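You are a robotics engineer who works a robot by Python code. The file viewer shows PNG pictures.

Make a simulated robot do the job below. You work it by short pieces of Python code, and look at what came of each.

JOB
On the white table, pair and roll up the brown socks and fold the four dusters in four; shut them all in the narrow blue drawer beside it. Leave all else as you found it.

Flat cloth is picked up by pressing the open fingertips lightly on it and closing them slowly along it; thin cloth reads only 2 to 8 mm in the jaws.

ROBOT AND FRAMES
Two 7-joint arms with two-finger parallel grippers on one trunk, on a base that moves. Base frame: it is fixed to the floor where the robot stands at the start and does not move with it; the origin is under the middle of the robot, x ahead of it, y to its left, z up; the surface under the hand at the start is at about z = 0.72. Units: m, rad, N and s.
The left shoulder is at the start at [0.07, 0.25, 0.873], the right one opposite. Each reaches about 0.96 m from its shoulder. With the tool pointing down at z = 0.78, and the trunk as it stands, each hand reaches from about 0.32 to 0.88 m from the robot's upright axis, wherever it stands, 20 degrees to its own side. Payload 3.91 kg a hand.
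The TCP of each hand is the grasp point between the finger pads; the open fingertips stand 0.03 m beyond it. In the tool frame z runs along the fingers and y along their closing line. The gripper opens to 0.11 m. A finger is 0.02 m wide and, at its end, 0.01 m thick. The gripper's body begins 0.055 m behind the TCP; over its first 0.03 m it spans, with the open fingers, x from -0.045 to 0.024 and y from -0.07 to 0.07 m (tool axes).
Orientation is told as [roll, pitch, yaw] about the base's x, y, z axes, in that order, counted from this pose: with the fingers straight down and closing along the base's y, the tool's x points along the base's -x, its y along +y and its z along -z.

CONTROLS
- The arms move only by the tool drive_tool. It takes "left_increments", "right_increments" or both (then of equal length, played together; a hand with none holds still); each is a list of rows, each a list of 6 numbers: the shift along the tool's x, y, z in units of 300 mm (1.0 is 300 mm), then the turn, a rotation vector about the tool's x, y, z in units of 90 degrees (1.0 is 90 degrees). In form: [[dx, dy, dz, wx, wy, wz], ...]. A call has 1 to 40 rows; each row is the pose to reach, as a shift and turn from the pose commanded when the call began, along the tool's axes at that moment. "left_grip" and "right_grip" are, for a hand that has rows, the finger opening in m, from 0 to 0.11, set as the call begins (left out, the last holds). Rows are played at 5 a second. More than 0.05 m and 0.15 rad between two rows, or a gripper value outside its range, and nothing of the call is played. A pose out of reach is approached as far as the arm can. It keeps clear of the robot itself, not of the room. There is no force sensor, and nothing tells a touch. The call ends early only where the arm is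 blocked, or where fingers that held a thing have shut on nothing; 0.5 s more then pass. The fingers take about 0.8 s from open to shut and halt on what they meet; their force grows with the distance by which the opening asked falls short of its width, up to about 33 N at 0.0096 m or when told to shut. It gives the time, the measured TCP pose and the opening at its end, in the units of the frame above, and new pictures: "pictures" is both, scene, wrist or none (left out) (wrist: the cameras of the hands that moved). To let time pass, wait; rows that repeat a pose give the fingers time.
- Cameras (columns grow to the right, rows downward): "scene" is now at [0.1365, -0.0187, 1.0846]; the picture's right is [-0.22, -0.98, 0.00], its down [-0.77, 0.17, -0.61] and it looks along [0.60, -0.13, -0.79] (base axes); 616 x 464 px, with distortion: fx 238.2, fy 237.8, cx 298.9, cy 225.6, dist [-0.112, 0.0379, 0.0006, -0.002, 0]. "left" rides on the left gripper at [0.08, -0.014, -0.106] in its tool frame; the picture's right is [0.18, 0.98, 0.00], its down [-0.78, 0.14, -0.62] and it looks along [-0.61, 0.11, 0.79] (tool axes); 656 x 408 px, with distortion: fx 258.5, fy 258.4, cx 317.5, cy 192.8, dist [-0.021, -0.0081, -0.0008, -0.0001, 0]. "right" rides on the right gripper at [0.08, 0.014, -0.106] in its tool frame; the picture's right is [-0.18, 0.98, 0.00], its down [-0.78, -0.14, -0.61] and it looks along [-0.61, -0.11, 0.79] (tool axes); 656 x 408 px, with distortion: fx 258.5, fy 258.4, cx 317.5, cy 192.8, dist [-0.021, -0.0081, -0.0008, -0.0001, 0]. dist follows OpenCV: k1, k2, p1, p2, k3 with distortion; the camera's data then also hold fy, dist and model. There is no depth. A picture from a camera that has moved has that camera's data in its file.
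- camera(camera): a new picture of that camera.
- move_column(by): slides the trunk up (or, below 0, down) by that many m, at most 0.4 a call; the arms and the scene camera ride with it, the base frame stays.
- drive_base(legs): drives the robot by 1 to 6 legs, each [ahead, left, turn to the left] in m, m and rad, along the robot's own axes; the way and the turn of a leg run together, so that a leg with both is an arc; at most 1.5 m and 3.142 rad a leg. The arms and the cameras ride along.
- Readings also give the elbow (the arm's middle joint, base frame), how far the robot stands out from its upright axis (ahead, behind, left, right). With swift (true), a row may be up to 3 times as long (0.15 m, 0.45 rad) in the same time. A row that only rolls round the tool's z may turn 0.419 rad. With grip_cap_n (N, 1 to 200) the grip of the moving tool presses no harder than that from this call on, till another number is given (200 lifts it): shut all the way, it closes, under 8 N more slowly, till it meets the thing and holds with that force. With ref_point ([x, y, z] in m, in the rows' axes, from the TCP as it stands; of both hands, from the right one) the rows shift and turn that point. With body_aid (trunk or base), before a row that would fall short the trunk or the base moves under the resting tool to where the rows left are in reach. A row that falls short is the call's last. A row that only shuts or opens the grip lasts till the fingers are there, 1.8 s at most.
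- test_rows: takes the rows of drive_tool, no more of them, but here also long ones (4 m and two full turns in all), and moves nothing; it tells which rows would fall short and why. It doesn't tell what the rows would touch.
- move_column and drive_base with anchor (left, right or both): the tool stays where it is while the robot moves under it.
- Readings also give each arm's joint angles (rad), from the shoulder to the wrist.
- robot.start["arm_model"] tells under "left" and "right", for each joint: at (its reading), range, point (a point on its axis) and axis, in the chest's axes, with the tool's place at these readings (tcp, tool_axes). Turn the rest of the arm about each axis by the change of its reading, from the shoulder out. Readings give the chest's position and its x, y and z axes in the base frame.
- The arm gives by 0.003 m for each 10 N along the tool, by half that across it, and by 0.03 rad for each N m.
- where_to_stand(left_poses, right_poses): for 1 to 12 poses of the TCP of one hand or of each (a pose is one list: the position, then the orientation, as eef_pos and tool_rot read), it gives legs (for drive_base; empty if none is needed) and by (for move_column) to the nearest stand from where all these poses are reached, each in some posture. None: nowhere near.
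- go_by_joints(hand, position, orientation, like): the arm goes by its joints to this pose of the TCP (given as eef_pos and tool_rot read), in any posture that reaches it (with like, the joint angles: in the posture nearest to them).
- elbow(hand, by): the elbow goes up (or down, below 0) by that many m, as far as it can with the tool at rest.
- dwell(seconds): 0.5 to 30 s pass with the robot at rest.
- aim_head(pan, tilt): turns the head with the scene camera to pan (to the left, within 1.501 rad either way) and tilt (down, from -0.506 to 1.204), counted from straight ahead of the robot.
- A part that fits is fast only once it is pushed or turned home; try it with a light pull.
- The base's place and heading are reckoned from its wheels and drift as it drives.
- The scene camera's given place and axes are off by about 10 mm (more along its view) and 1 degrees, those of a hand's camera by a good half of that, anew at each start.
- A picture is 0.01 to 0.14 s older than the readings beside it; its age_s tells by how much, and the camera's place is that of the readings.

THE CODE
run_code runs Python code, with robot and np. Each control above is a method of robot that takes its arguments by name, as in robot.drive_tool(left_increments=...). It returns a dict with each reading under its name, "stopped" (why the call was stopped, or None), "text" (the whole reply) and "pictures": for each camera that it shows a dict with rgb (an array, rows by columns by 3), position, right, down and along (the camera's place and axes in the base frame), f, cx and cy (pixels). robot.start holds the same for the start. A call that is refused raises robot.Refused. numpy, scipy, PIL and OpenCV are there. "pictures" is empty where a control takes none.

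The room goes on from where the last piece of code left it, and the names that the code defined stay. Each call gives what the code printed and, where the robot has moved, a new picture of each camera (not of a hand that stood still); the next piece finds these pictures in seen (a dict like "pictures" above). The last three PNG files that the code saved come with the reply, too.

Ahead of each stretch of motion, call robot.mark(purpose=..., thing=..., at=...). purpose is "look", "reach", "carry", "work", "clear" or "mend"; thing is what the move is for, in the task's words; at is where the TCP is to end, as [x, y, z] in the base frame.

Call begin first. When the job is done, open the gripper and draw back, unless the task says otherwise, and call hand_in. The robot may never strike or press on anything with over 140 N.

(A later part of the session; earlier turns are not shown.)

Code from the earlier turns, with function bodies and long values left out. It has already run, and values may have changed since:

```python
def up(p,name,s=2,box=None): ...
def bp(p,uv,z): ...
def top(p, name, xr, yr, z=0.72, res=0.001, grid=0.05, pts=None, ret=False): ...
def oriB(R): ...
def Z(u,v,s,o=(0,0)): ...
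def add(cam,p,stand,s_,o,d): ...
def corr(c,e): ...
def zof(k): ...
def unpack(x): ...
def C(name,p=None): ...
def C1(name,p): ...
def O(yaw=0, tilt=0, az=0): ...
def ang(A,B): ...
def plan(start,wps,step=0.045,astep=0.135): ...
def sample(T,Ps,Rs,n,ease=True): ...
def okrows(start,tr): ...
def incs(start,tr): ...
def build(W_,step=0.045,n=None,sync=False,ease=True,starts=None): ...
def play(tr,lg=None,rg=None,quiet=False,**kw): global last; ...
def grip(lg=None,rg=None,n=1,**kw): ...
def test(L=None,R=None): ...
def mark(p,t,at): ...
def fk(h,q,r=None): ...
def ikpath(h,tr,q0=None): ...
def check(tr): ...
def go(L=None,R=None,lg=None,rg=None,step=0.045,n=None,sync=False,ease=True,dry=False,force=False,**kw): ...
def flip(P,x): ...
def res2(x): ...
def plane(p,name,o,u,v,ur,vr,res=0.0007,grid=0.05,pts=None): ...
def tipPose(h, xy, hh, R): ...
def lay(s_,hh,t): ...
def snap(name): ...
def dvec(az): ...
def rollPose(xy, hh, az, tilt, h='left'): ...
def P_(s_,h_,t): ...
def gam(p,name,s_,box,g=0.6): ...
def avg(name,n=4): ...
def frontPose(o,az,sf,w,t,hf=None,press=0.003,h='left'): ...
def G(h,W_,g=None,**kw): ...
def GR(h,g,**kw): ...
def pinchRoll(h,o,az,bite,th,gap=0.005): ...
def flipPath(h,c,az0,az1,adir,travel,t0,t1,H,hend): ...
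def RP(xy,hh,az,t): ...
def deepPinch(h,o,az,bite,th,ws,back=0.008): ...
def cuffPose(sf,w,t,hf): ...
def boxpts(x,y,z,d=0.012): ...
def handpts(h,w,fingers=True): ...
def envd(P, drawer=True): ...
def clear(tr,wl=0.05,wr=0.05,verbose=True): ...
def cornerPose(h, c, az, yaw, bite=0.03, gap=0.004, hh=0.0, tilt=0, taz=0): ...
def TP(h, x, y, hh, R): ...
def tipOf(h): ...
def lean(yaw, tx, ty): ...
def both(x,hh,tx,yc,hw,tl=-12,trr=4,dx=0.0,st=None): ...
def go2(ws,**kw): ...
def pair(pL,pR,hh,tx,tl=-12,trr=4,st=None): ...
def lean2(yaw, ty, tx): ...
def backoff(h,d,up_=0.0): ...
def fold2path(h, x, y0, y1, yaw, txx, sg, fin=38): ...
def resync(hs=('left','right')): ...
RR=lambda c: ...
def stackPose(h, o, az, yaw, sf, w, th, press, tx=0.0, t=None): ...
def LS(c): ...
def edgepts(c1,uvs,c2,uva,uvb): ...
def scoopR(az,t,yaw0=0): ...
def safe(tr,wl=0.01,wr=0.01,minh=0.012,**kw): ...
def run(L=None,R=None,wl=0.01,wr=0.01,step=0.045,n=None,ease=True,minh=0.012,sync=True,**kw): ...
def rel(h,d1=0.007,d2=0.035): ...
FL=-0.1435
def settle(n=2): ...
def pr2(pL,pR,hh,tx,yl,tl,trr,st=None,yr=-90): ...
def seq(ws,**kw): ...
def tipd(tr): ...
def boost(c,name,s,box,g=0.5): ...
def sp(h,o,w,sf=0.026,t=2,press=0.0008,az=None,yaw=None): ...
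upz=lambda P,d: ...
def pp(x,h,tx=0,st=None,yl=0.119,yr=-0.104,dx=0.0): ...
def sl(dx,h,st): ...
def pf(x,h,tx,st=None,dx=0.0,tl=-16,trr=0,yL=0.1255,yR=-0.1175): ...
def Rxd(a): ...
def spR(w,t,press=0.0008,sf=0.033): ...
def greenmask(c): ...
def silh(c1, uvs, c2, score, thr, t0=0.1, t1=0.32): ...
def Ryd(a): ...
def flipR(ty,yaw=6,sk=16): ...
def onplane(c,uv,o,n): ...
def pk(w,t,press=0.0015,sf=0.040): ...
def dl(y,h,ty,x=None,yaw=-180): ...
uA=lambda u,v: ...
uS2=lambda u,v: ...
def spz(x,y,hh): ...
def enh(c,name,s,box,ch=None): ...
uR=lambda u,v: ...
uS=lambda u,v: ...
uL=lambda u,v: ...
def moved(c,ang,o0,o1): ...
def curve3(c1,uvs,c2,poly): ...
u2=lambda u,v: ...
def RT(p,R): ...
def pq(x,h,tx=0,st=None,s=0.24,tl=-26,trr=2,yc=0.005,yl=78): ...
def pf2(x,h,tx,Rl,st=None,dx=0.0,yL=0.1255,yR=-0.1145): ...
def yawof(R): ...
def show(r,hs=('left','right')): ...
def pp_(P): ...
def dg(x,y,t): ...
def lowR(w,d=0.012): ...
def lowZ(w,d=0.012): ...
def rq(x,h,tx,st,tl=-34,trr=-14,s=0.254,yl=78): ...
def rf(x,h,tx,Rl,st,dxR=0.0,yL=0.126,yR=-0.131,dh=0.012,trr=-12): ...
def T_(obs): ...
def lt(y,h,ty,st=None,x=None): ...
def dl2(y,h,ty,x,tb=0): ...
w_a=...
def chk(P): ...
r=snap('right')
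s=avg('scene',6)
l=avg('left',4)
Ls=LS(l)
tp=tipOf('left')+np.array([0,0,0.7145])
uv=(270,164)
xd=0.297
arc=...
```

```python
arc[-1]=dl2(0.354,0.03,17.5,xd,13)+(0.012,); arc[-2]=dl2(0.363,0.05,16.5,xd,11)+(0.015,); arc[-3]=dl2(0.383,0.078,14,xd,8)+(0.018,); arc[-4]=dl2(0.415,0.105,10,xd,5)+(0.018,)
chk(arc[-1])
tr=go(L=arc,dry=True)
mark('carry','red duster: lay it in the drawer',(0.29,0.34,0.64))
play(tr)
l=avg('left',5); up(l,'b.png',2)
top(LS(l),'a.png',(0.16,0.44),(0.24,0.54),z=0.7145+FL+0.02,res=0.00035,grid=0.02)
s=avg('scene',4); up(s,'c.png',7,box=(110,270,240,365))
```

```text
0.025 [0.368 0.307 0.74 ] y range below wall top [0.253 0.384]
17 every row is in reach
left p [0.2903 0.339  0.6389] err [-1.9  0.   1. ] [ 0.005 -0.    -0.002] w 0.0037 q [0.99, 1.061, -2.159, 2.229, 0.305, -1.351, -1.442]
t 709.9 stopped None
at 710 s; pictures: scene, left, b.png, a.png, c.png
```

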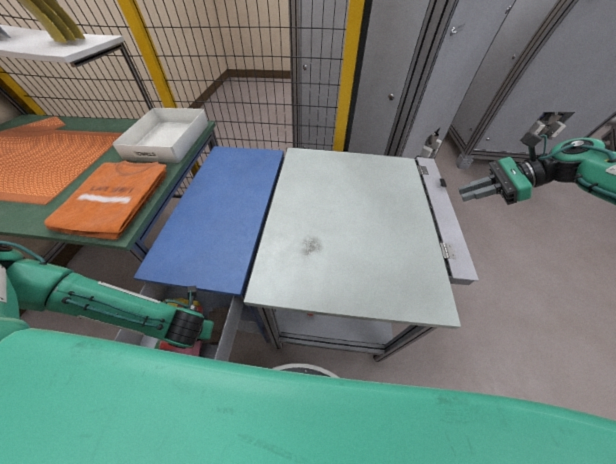

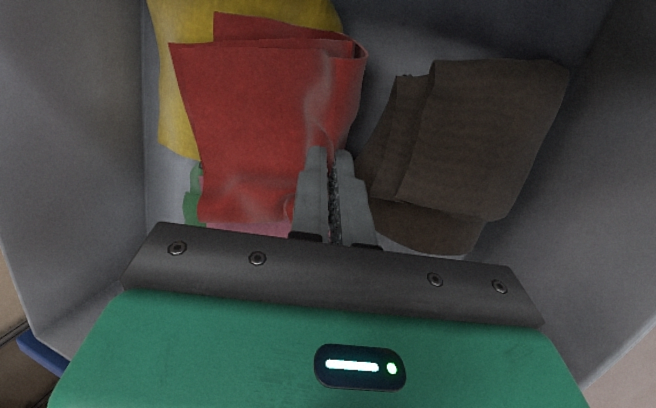

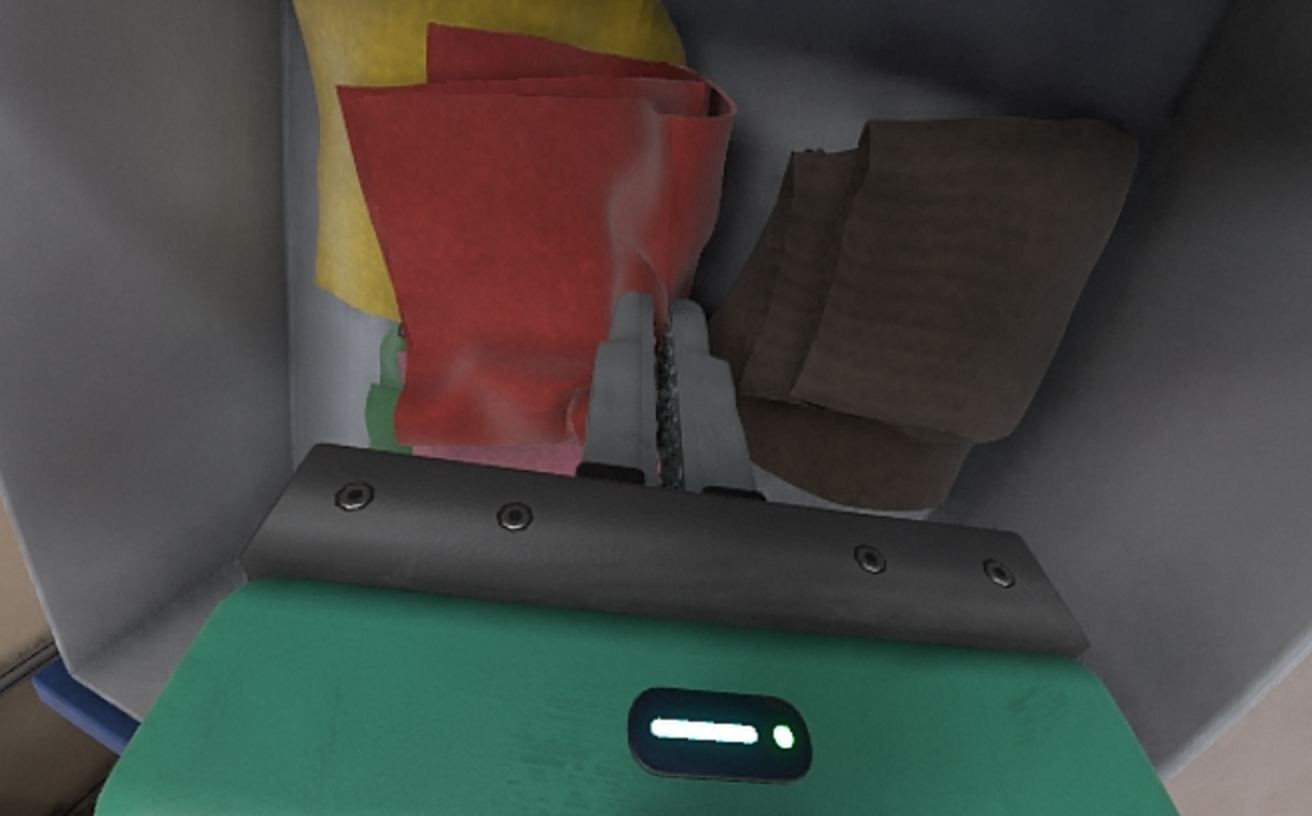

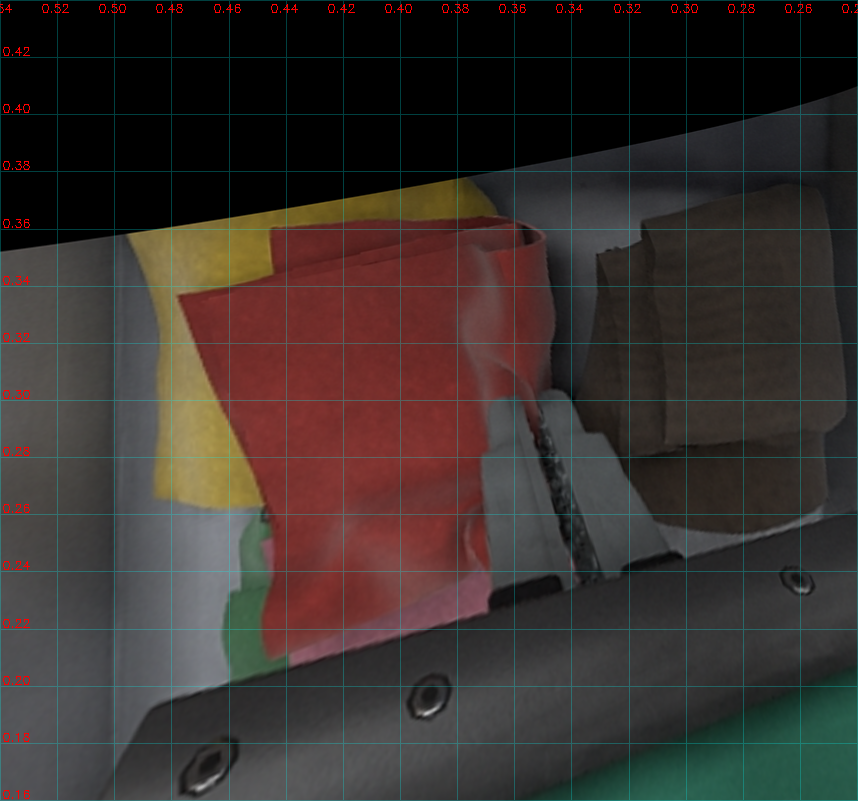

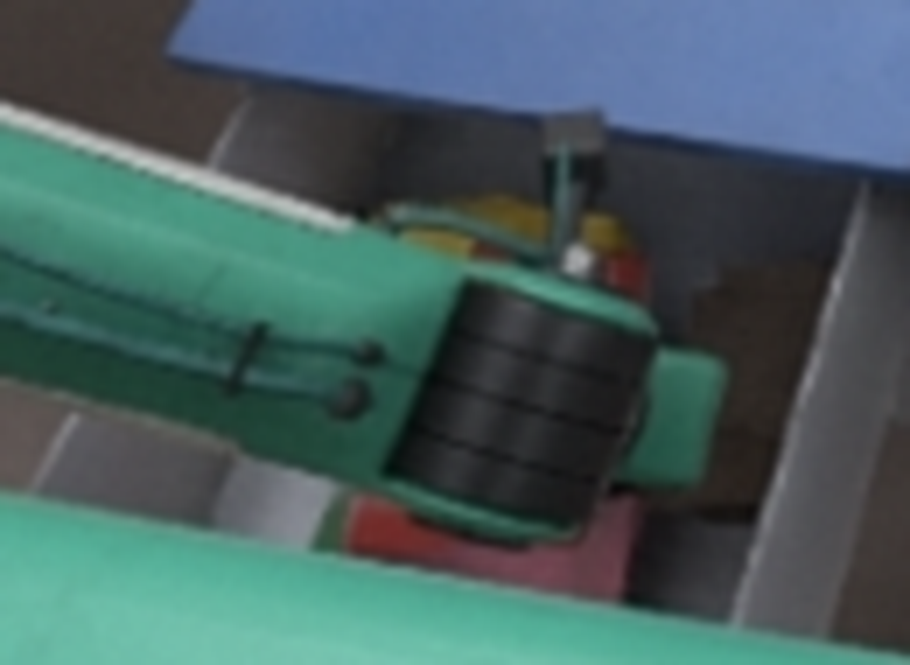

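```python
Wl=[dl2(0.36,0.06,20,xd,10)+(0.012,),dl2(0.364,0.096,28,xd,6)+(0.012,)]
for P in Wl: chk(P)
mark('mend','red duster: even out its halves',(0.295,0.345,0.70))
tr=go(L=Wl,dry=True); play(tr)
l=avg('left',4); up(l,'b.png',2)
top(LS(l),'a.png',(0.16,0.44),(0.24,0.54),z=0.7145+FL+0.016,res=0.00035,grid=0.02)
```

```text
0.047 [0.376 0.308 0.764] y range below wall top [0.265 0.38 ]
0.059 [0.329 0.261 0.749] y range below wall top [0.331 0.383]
7 every row is in reach
left p [0.2942 0.3441 0.7033] err [-1.6  0.2  1. ] [ 0.003 -0.003 -0.001] w 0.0037 q [1.119, 1.035, -2.129, 2.328, 0.578, -1.627, -1.518]
t 711.7 stopped None
at 712 s; pictures: scene, left, b.png, a.png
```

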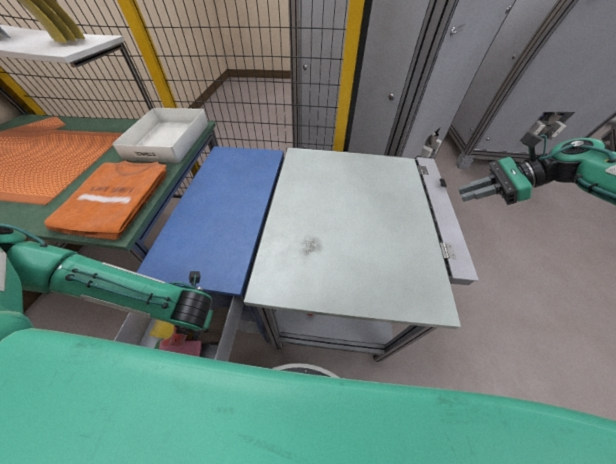

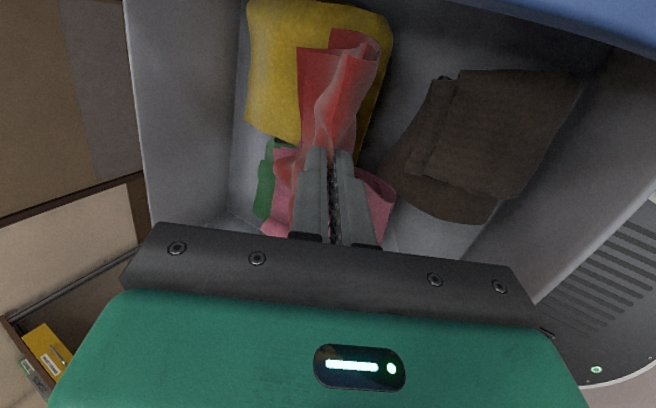

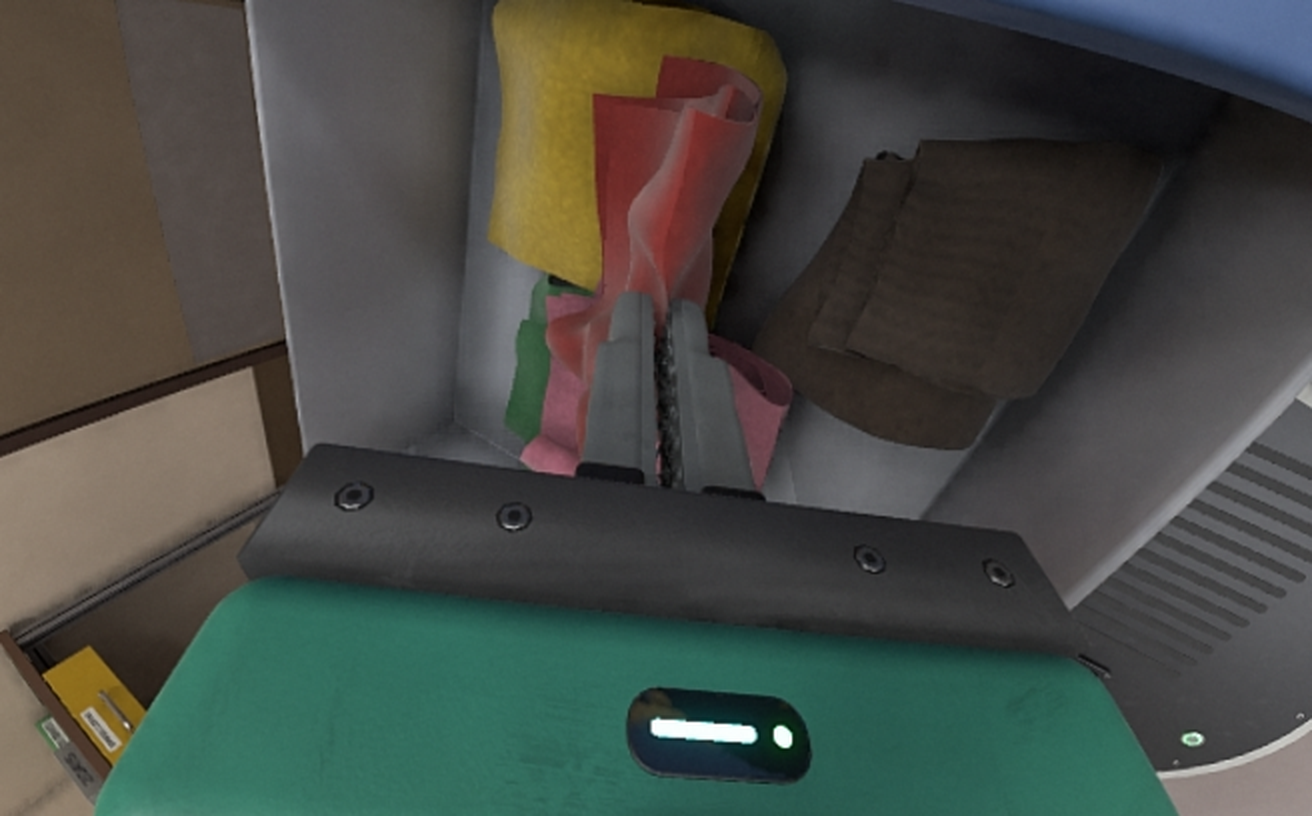

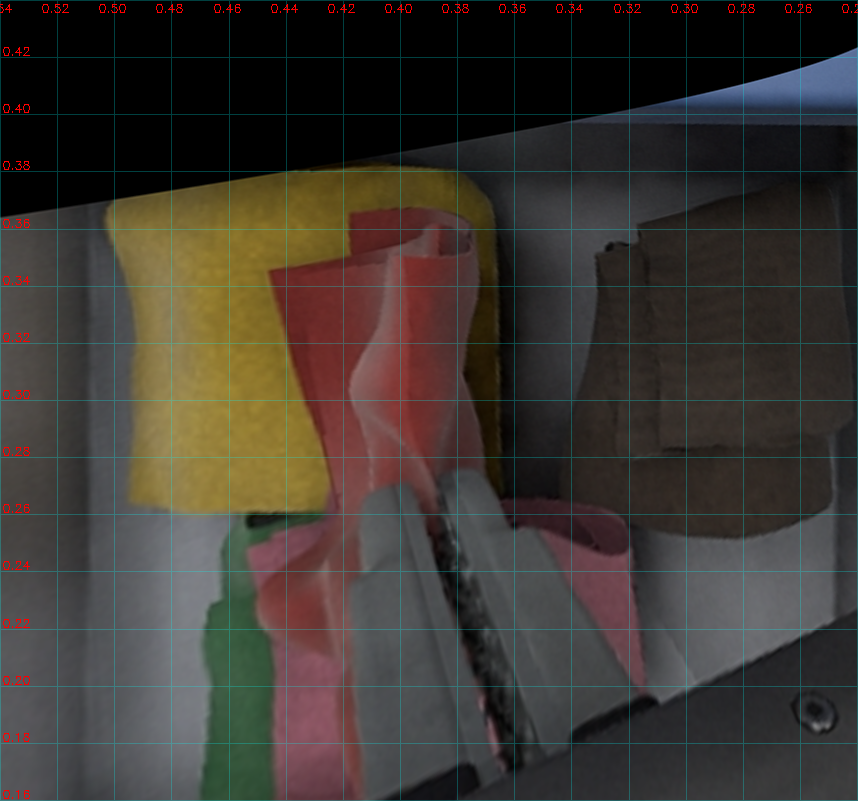

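```python
Wl=[dl2(0.361,0.06,22,xd,9)+(0.010,),dl2(0.358,0.03,19,xd,13)+(0.008,)]
for P in Wl: chk(P)
tr=go(L=Wl,dry=True); play(tr)
l=avg('left',4); up(l,'b.png',2)
top(LS(l),'a.png',(0.16,0.44),(0.24,0.54),z=0.7145+FL+0.016,res=0.00035,grid=0.02)
```

```text
0.043 [0.366 0.305 0.759] y range below wall top [0.261 0.38 ]
0.023 [0.369 0.308 0.738] y range below wall top [0.254 0.378]
9 every row is in reach
left p [0.2909 0.3427 0.6385] err [-1.3  0.4  0.9] [ 0.002  0.002 -0.001] w 0.0037 q [0.991, 1.056, -2.161, 2.222, 0.311, -1.37, -1.442]
t 713.9 stopped None
at 714 s; pictures: scene, left, b.png, a.png
```

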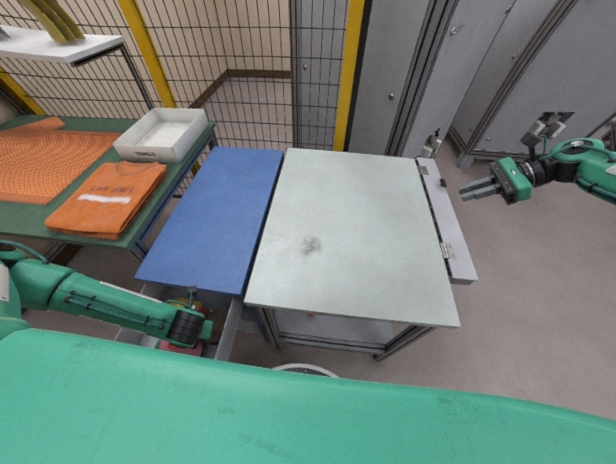

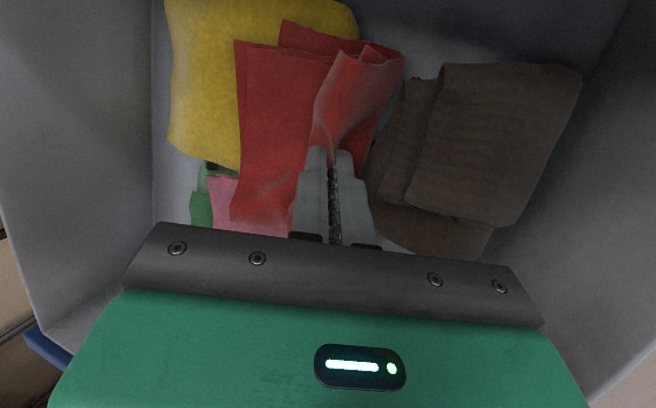

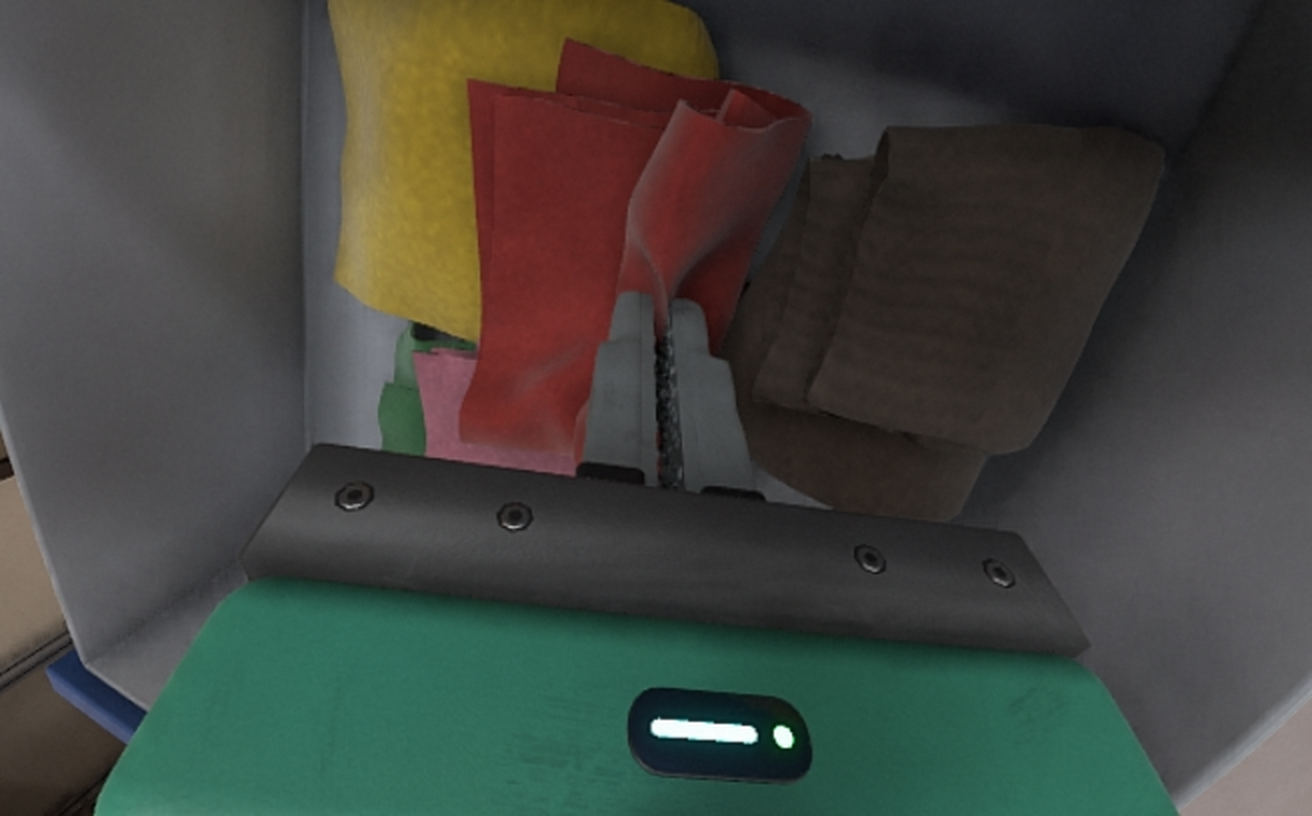

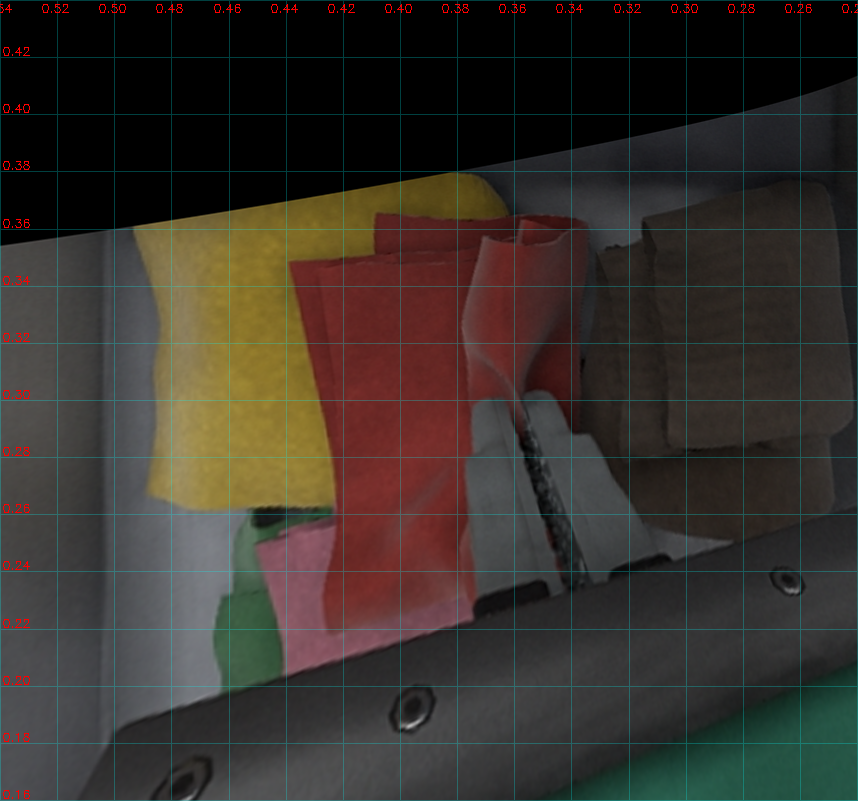

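```python
Wl=[dl2(0.366,0.09,18,xd,6)+(0.02,),dl2(0.395,0.15,8,0.293,2)+(0.025,),dl2(0.45,0.162,2,0.29,0)+(0.022,),dl2(0.482,0.152,0,0.29,0)+(0.012,)]
mark('mend','red duster: lay it again',(0.29,0.36,0.64))
tr=go(L=Wl,dry=True); play(tr)
robot.dwell(seconds=0.5)
l=snap('left'); up(l,'b.png',2)
s=snap('scene'); up(s,'c.png',7,box=(110,270,240,365))
```

```text
13 every row is in reach
left p [0.2903 0.4754 0.7635] err [-1.3 -0.6  1.5] [ 0.007 -0.002  0.003] w 0.0037 q [1.325, 1.735, -2.002, 2.257, 1.126, -1.04, -2.501]
t 717.6 stopped None
at 719 s; pictures: scene, left, b.png, c.png
```

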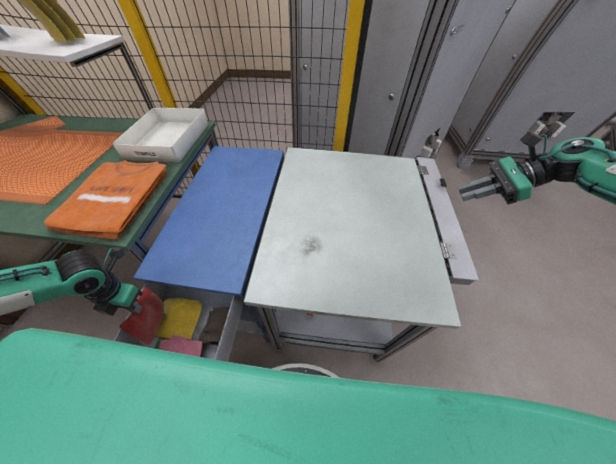

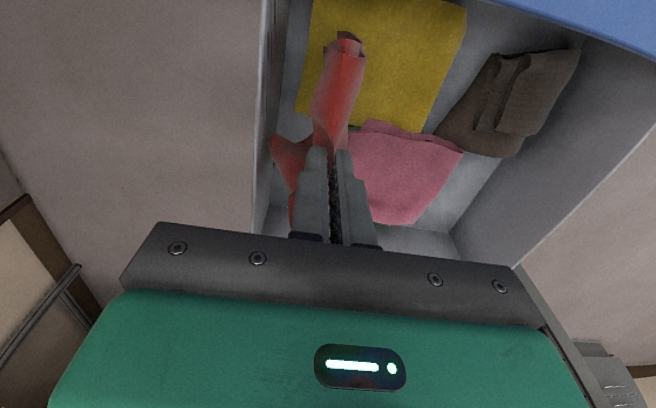

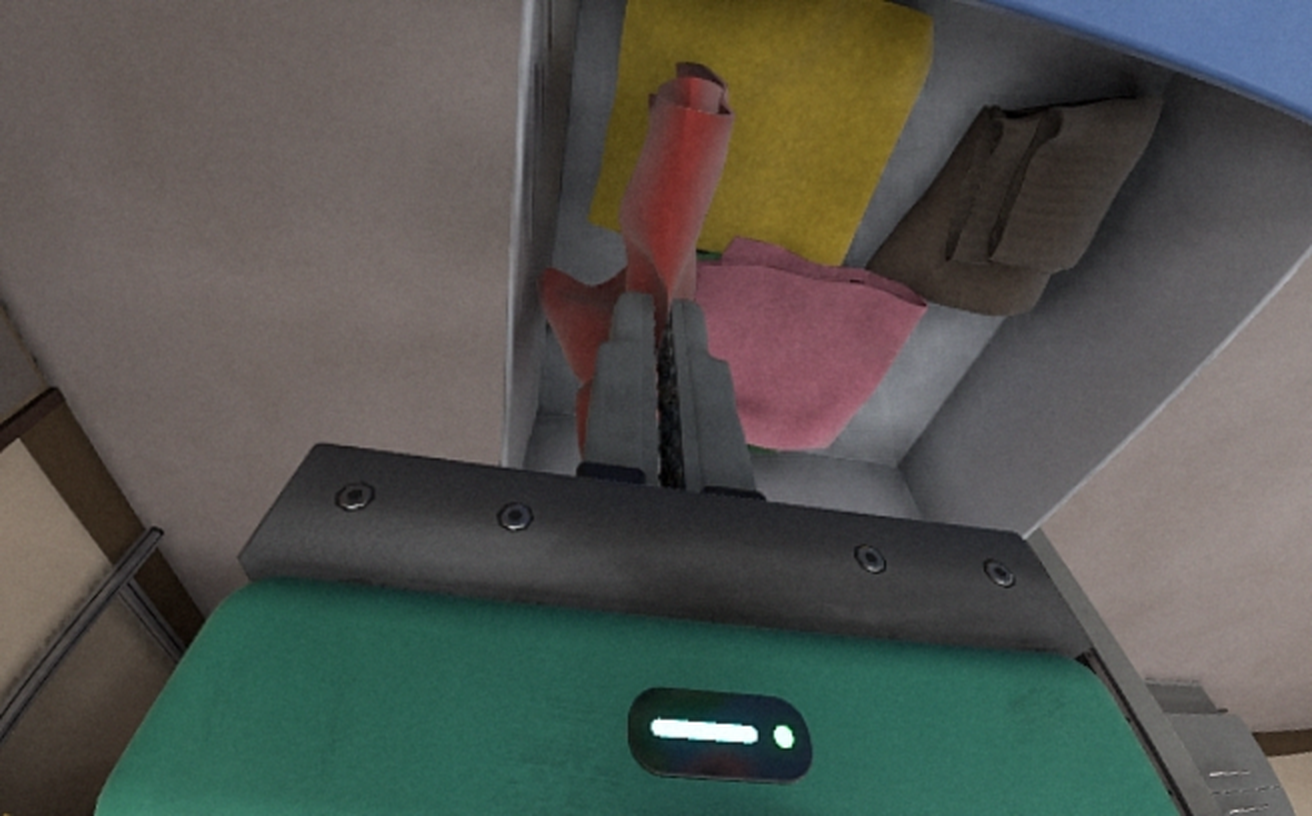

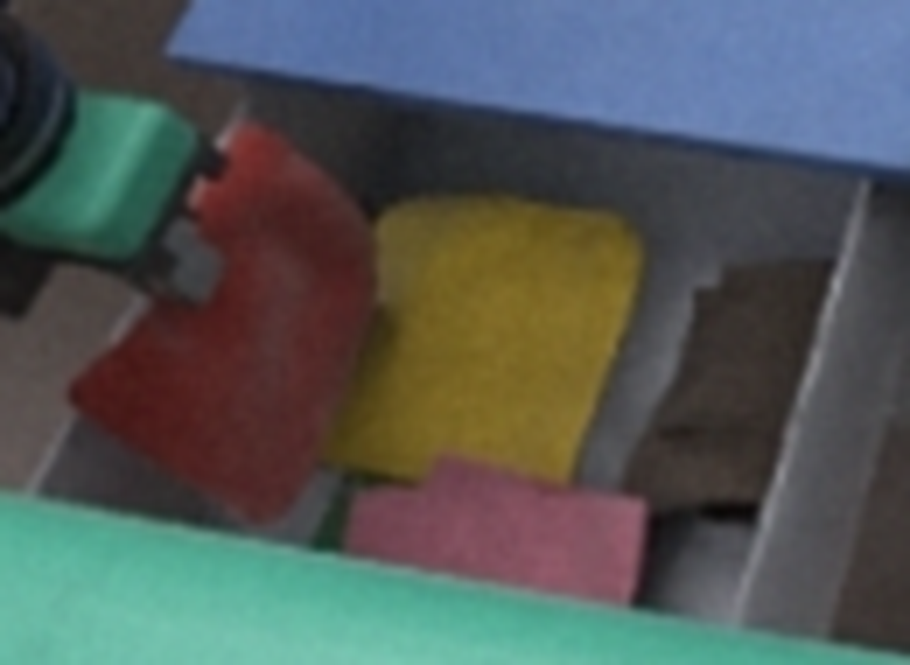

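```python
xd=0.298
arc=[dl2(0.481,0.133,1,0.294,1)+(0.012,),dl2(0.455,0.12,7,xd,3)+(0.016,),dl2(0.42,0.098,15,xd,6)+(0.016,),dl2(0.392,0.064,22,xd,10)+(0.016,),dl2(0.375,0.03,25,xd,14)+(0.012,)]
for P in arc[-2:]: chk(P)
tr=go(L=arc,dry=True); play(tr)
l=avg('left',4); up(l,'b.png',2)
top(LS(l),'a.png',(0.16,0.44),(0.24,0.54),z=0.7145+FL+0.016,res=0.00035,grid=0.02)
```

```text
0.048 [0.365 0.336 0.764] y range below wall top [0.295 0.411]
0.019 [0.369 0.313 0.734] y range below wall top [0.263 0.394]
14 every row is in reach
left p [0.2915 0.3558 0.6368] err [-1.5 -0.5  0.4] [ 0.002 -0.004 -0.001] w 0.0037 q [0.942, 1.035, -2.126, 2.197, 0.293, -1.482, -1.429]
t 722.6 stopped None
at 723 s; pictures: scene, left, b.png, a.png
```

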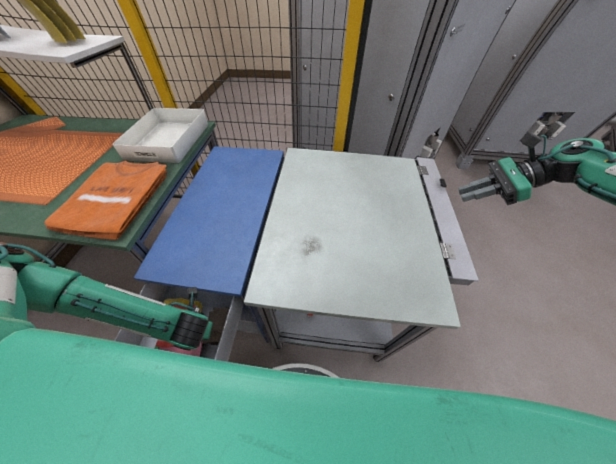

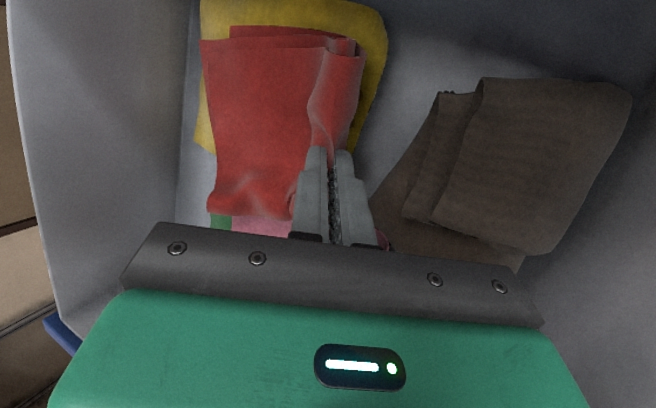

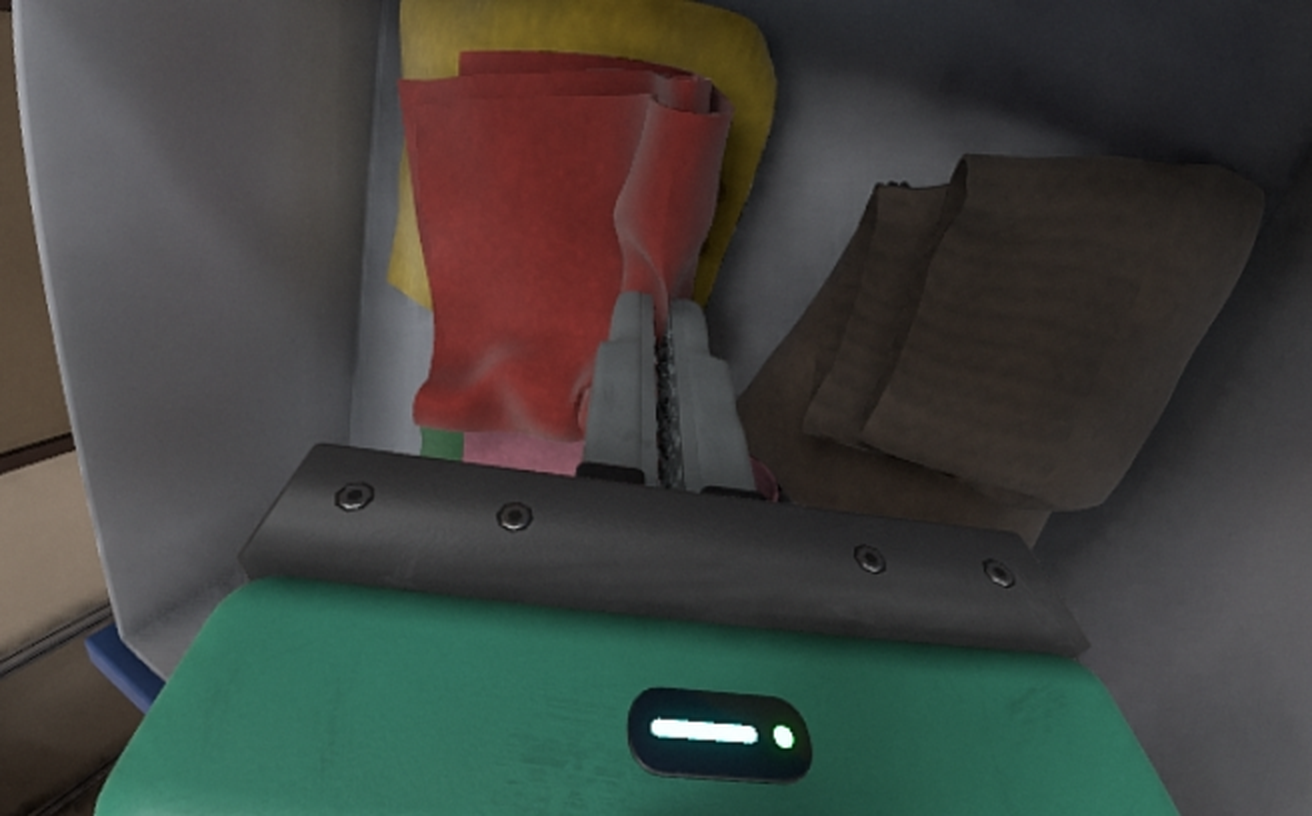

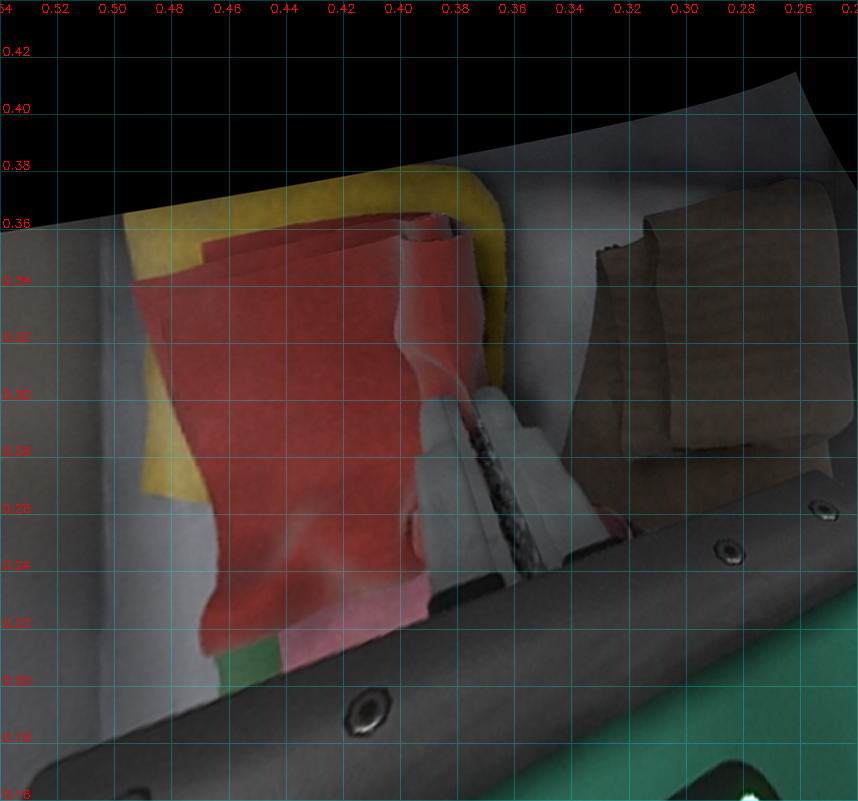

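```python
P=dl2(0.367,0.028,24,xd,14); chk(P)
go(L=[P],n=2)
mark('clear','red duster',(0.29,0.40,0.76))
grip(lg=0.02)
Wl=[dl2(0.364,0.038,23,xd-0.001,13)+(0.006,),dl2(0.358,0.07,17,xd-0.006,10)+(0.02,),dl2(0.385,0.14,3,0.285,0)+(0.035,)]
for P in Wl: chk(P)
tr=go(L=Wl,dry=True); play(tr)
l=avg('left',6); up(l,'b.png',2)
top(LS(l),'a.png',(0.08,0.42),(0.22,0.56),z=0.7145+FL+0.02,res=0.0004,grid=0.02)
```

```text
0.019 [0.368 0.307 0.733] y range below wall top [0.256 0.386]
left p [0.2912 0.3488 0.635 ] err [-1.7 -0.   0.4] [ 0.005 -0.002  0.003] w 0.0037 q [0.937, 1.023, -2.121, 2.197, 0.297, -1.478, -1.422]
t 723.3 stopped None
left p [0.2917 0.3477 0.6352] err [-1.3 -1.1  0.6] [ 0.005 -0.002  0.001] w 0.0196 q [0.937, 1.021, -2.121, 2.197, 0.298, -1.48, -1.422]
t 724.0 stopped None
0.027 [0.369 0.306 0.743] y range below wall top [0.255 0.383]
0.06 [0.37  0.312 0.776] y range below wall top [0.322 0.378]
0.083 [0.295 0.375 0.713] y range below wall top None
7 every row is in reach
left p [0.2849 0.377  0.7506] err [-1.7 -0.5  0.6] [ 0.002 -0.003 -0.003] w 0.0196 q [1.216, 1.487, -2.007, 2.4, 0.878, -1.14, -2.044]
t 726.0 stopped None
at 726 s; pictures: scene, left, b.png, a.png
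```

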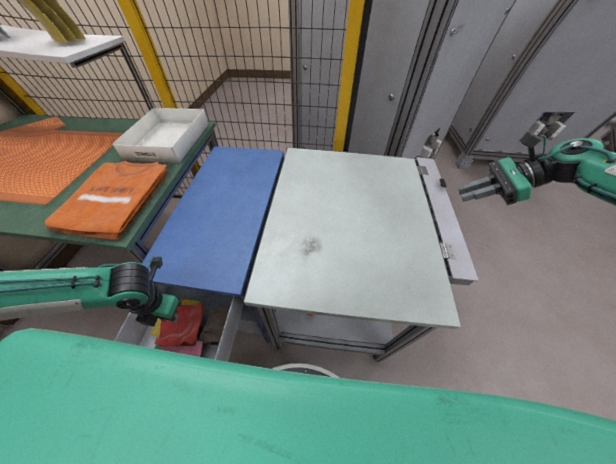

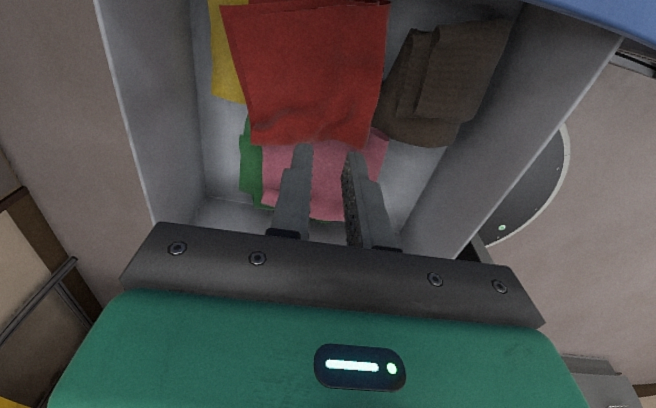

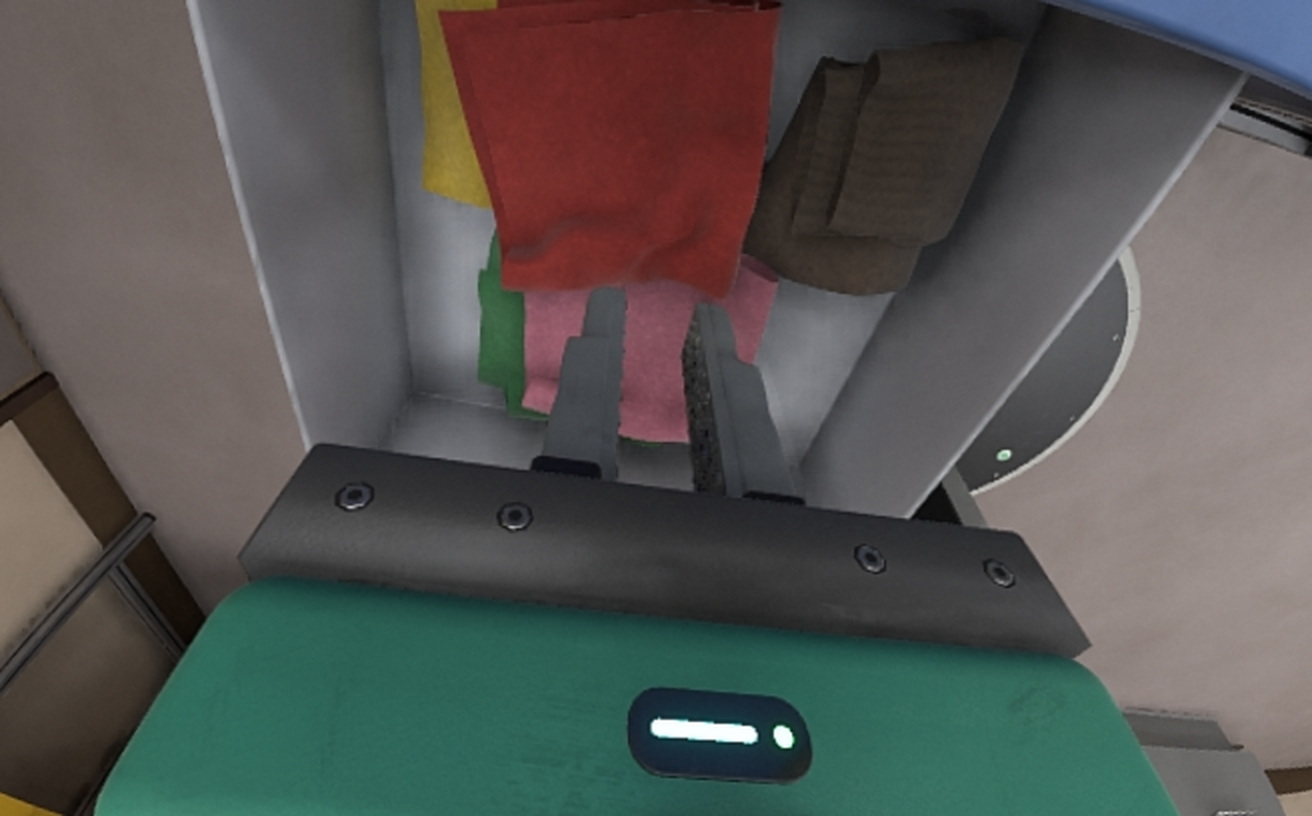

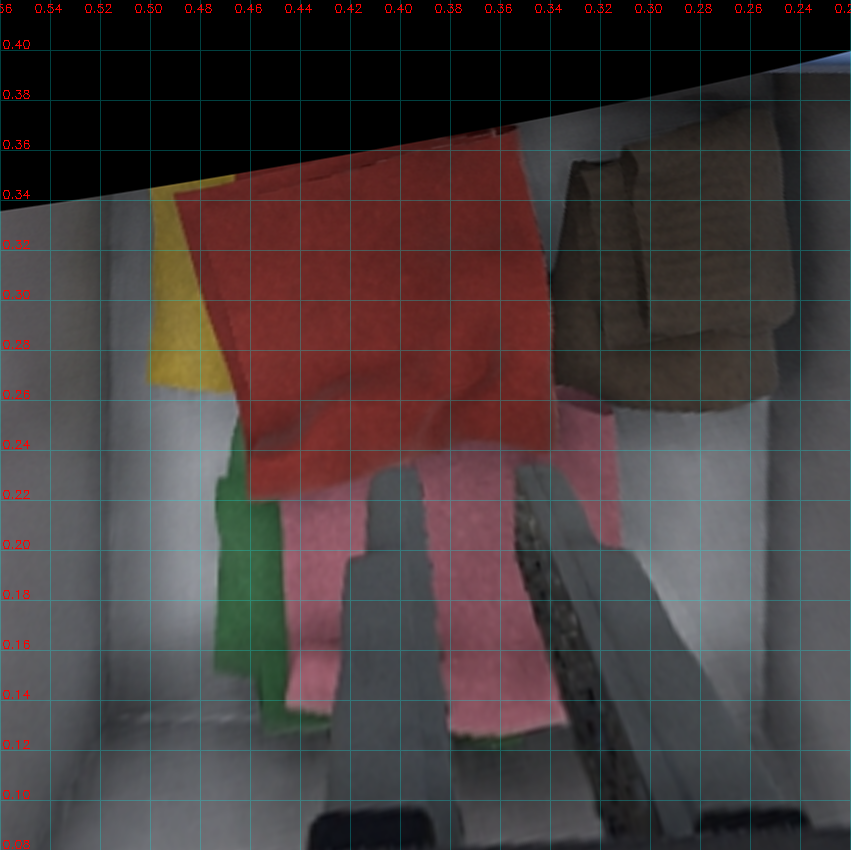

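```python
l=avg('left',10); s=avg('scene',10)
def gm(p,g=0.55):
    q=dict(p); q['rgb']=(255*(np.asarray(p['rgb'],float)/255)**g).astype(np.uint8); return q
up(gm(l),'b.png',6,box=(350,0,540,165))
up(gm(s),'a.png',9,box=(140,285,245,365))
r=avg('right',6); up(gm(r,0.7),'c.png',7,box=(100,0,230,80))
```

```text
at 726 s; pictures: b.png, a.png, c.png
```

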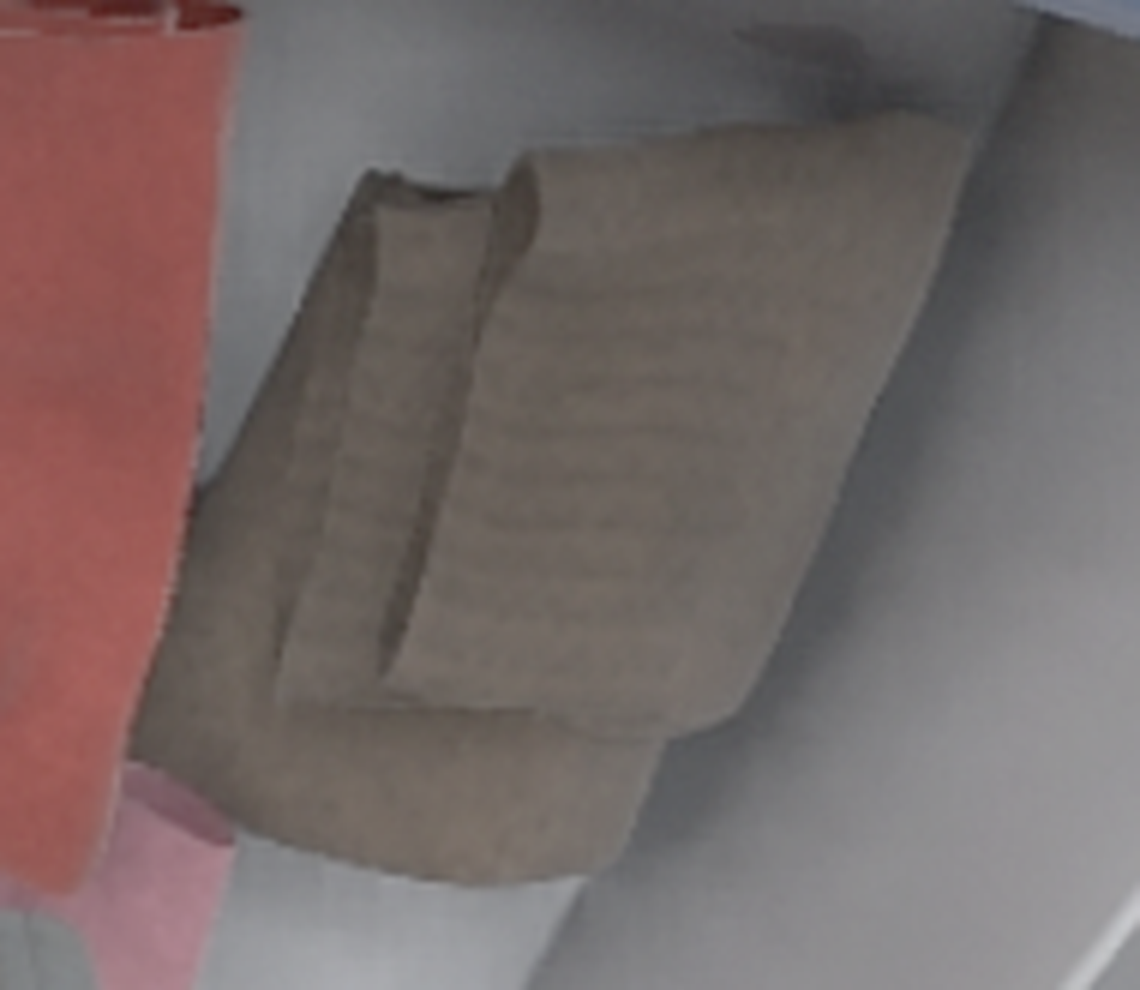

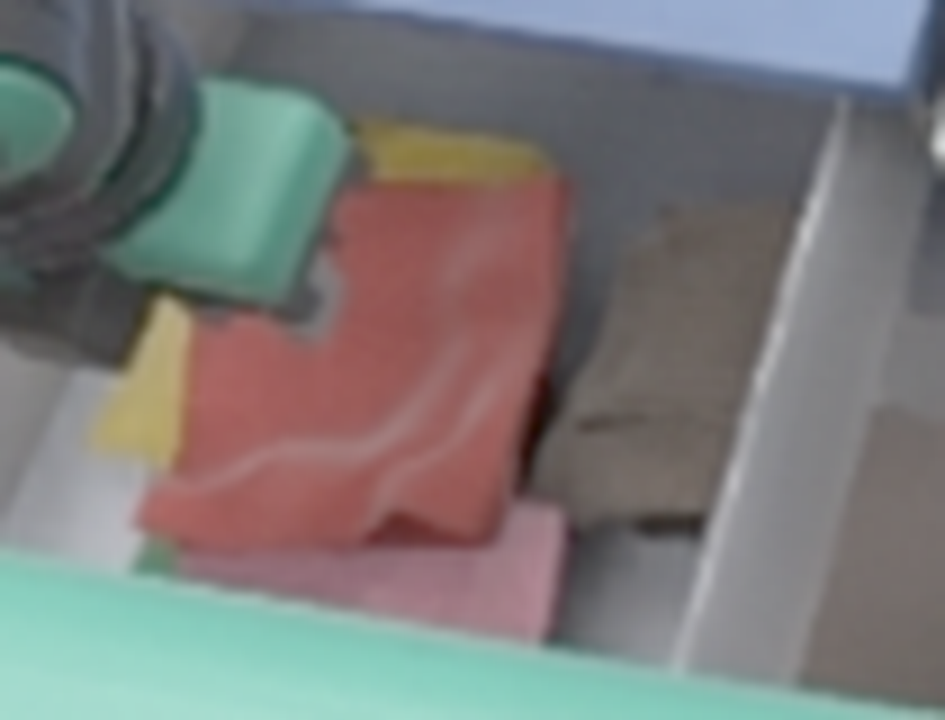

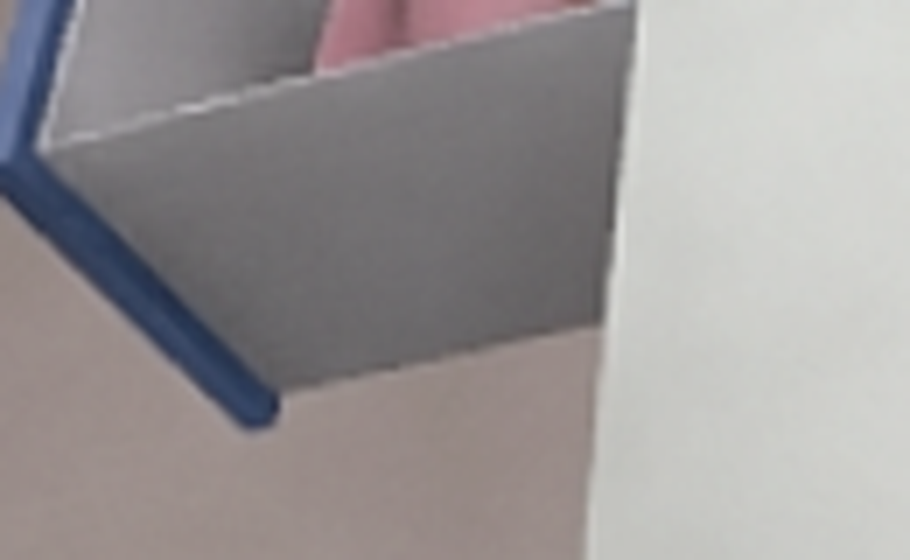

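```python
Rh=O(-90,50,0)
def PP(x,y,z,R,st=None):
    return (np.array([x,y,z]),R)+((st,) if st else ())
Wh=[PP(0.26,0.43,0.785,O(-150,18,0),0.04),PP(0.17,0.47,0.785,O(-105,52,0),0.04),PP(0.03,0.45,0.77,O(-90,62,0),0.04),PP(0.003,0.395,0.68,O(-90,54,0),0.03)]
tr=go(L=Wh+[PP(0.005,0.384,0.644,Rh,0.02),PP(0.04,0.382,0.614,Rh,0.015)],dry=True); cc=clear(tr,0.034,0.016); print(np.round(cc[:,[1,3]],3).T)
res_=ikpath('left',tr['left'] if isinstance(tr,dict) else tr)
try: print(np.round(np.degrees(np.array(res_[0])[::4]),0))
except Exception as e: print(type(res_),e)
```

```text
25 every row is in reach
hands 0.734 @ 0 | body-env L,R [0.042 0.23 ] [24  0] | all-env L,R [0.002 0.217] [24  0] n 25
[[0.115 0.126 0.139 0.15  0.146 0.132 0.118 0.105 0.093 0.083 0.075 0.068 0.068 0.091 0.124 0.141 0.142 0.134 0.12  0.104 0.089 0.078 0.063 0.047
  0.042]
 [0.087 0.088 0.092 0.097 0.102 0.099 0.093 0.088 0.084 0.081 0.075 0.068 0.068 0.051 0.05  0.058 0.057 0.049 0.039 0.039 0.037 0.032 0.019 0.006
  0.002]]
<class 'list'> setting an array element with a sequence. The requested array has an inhomogeneous shape after 1 dimensions. The detected shape was (3,) + inhomogeneous part.
at 726 s; pictures: scene
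```

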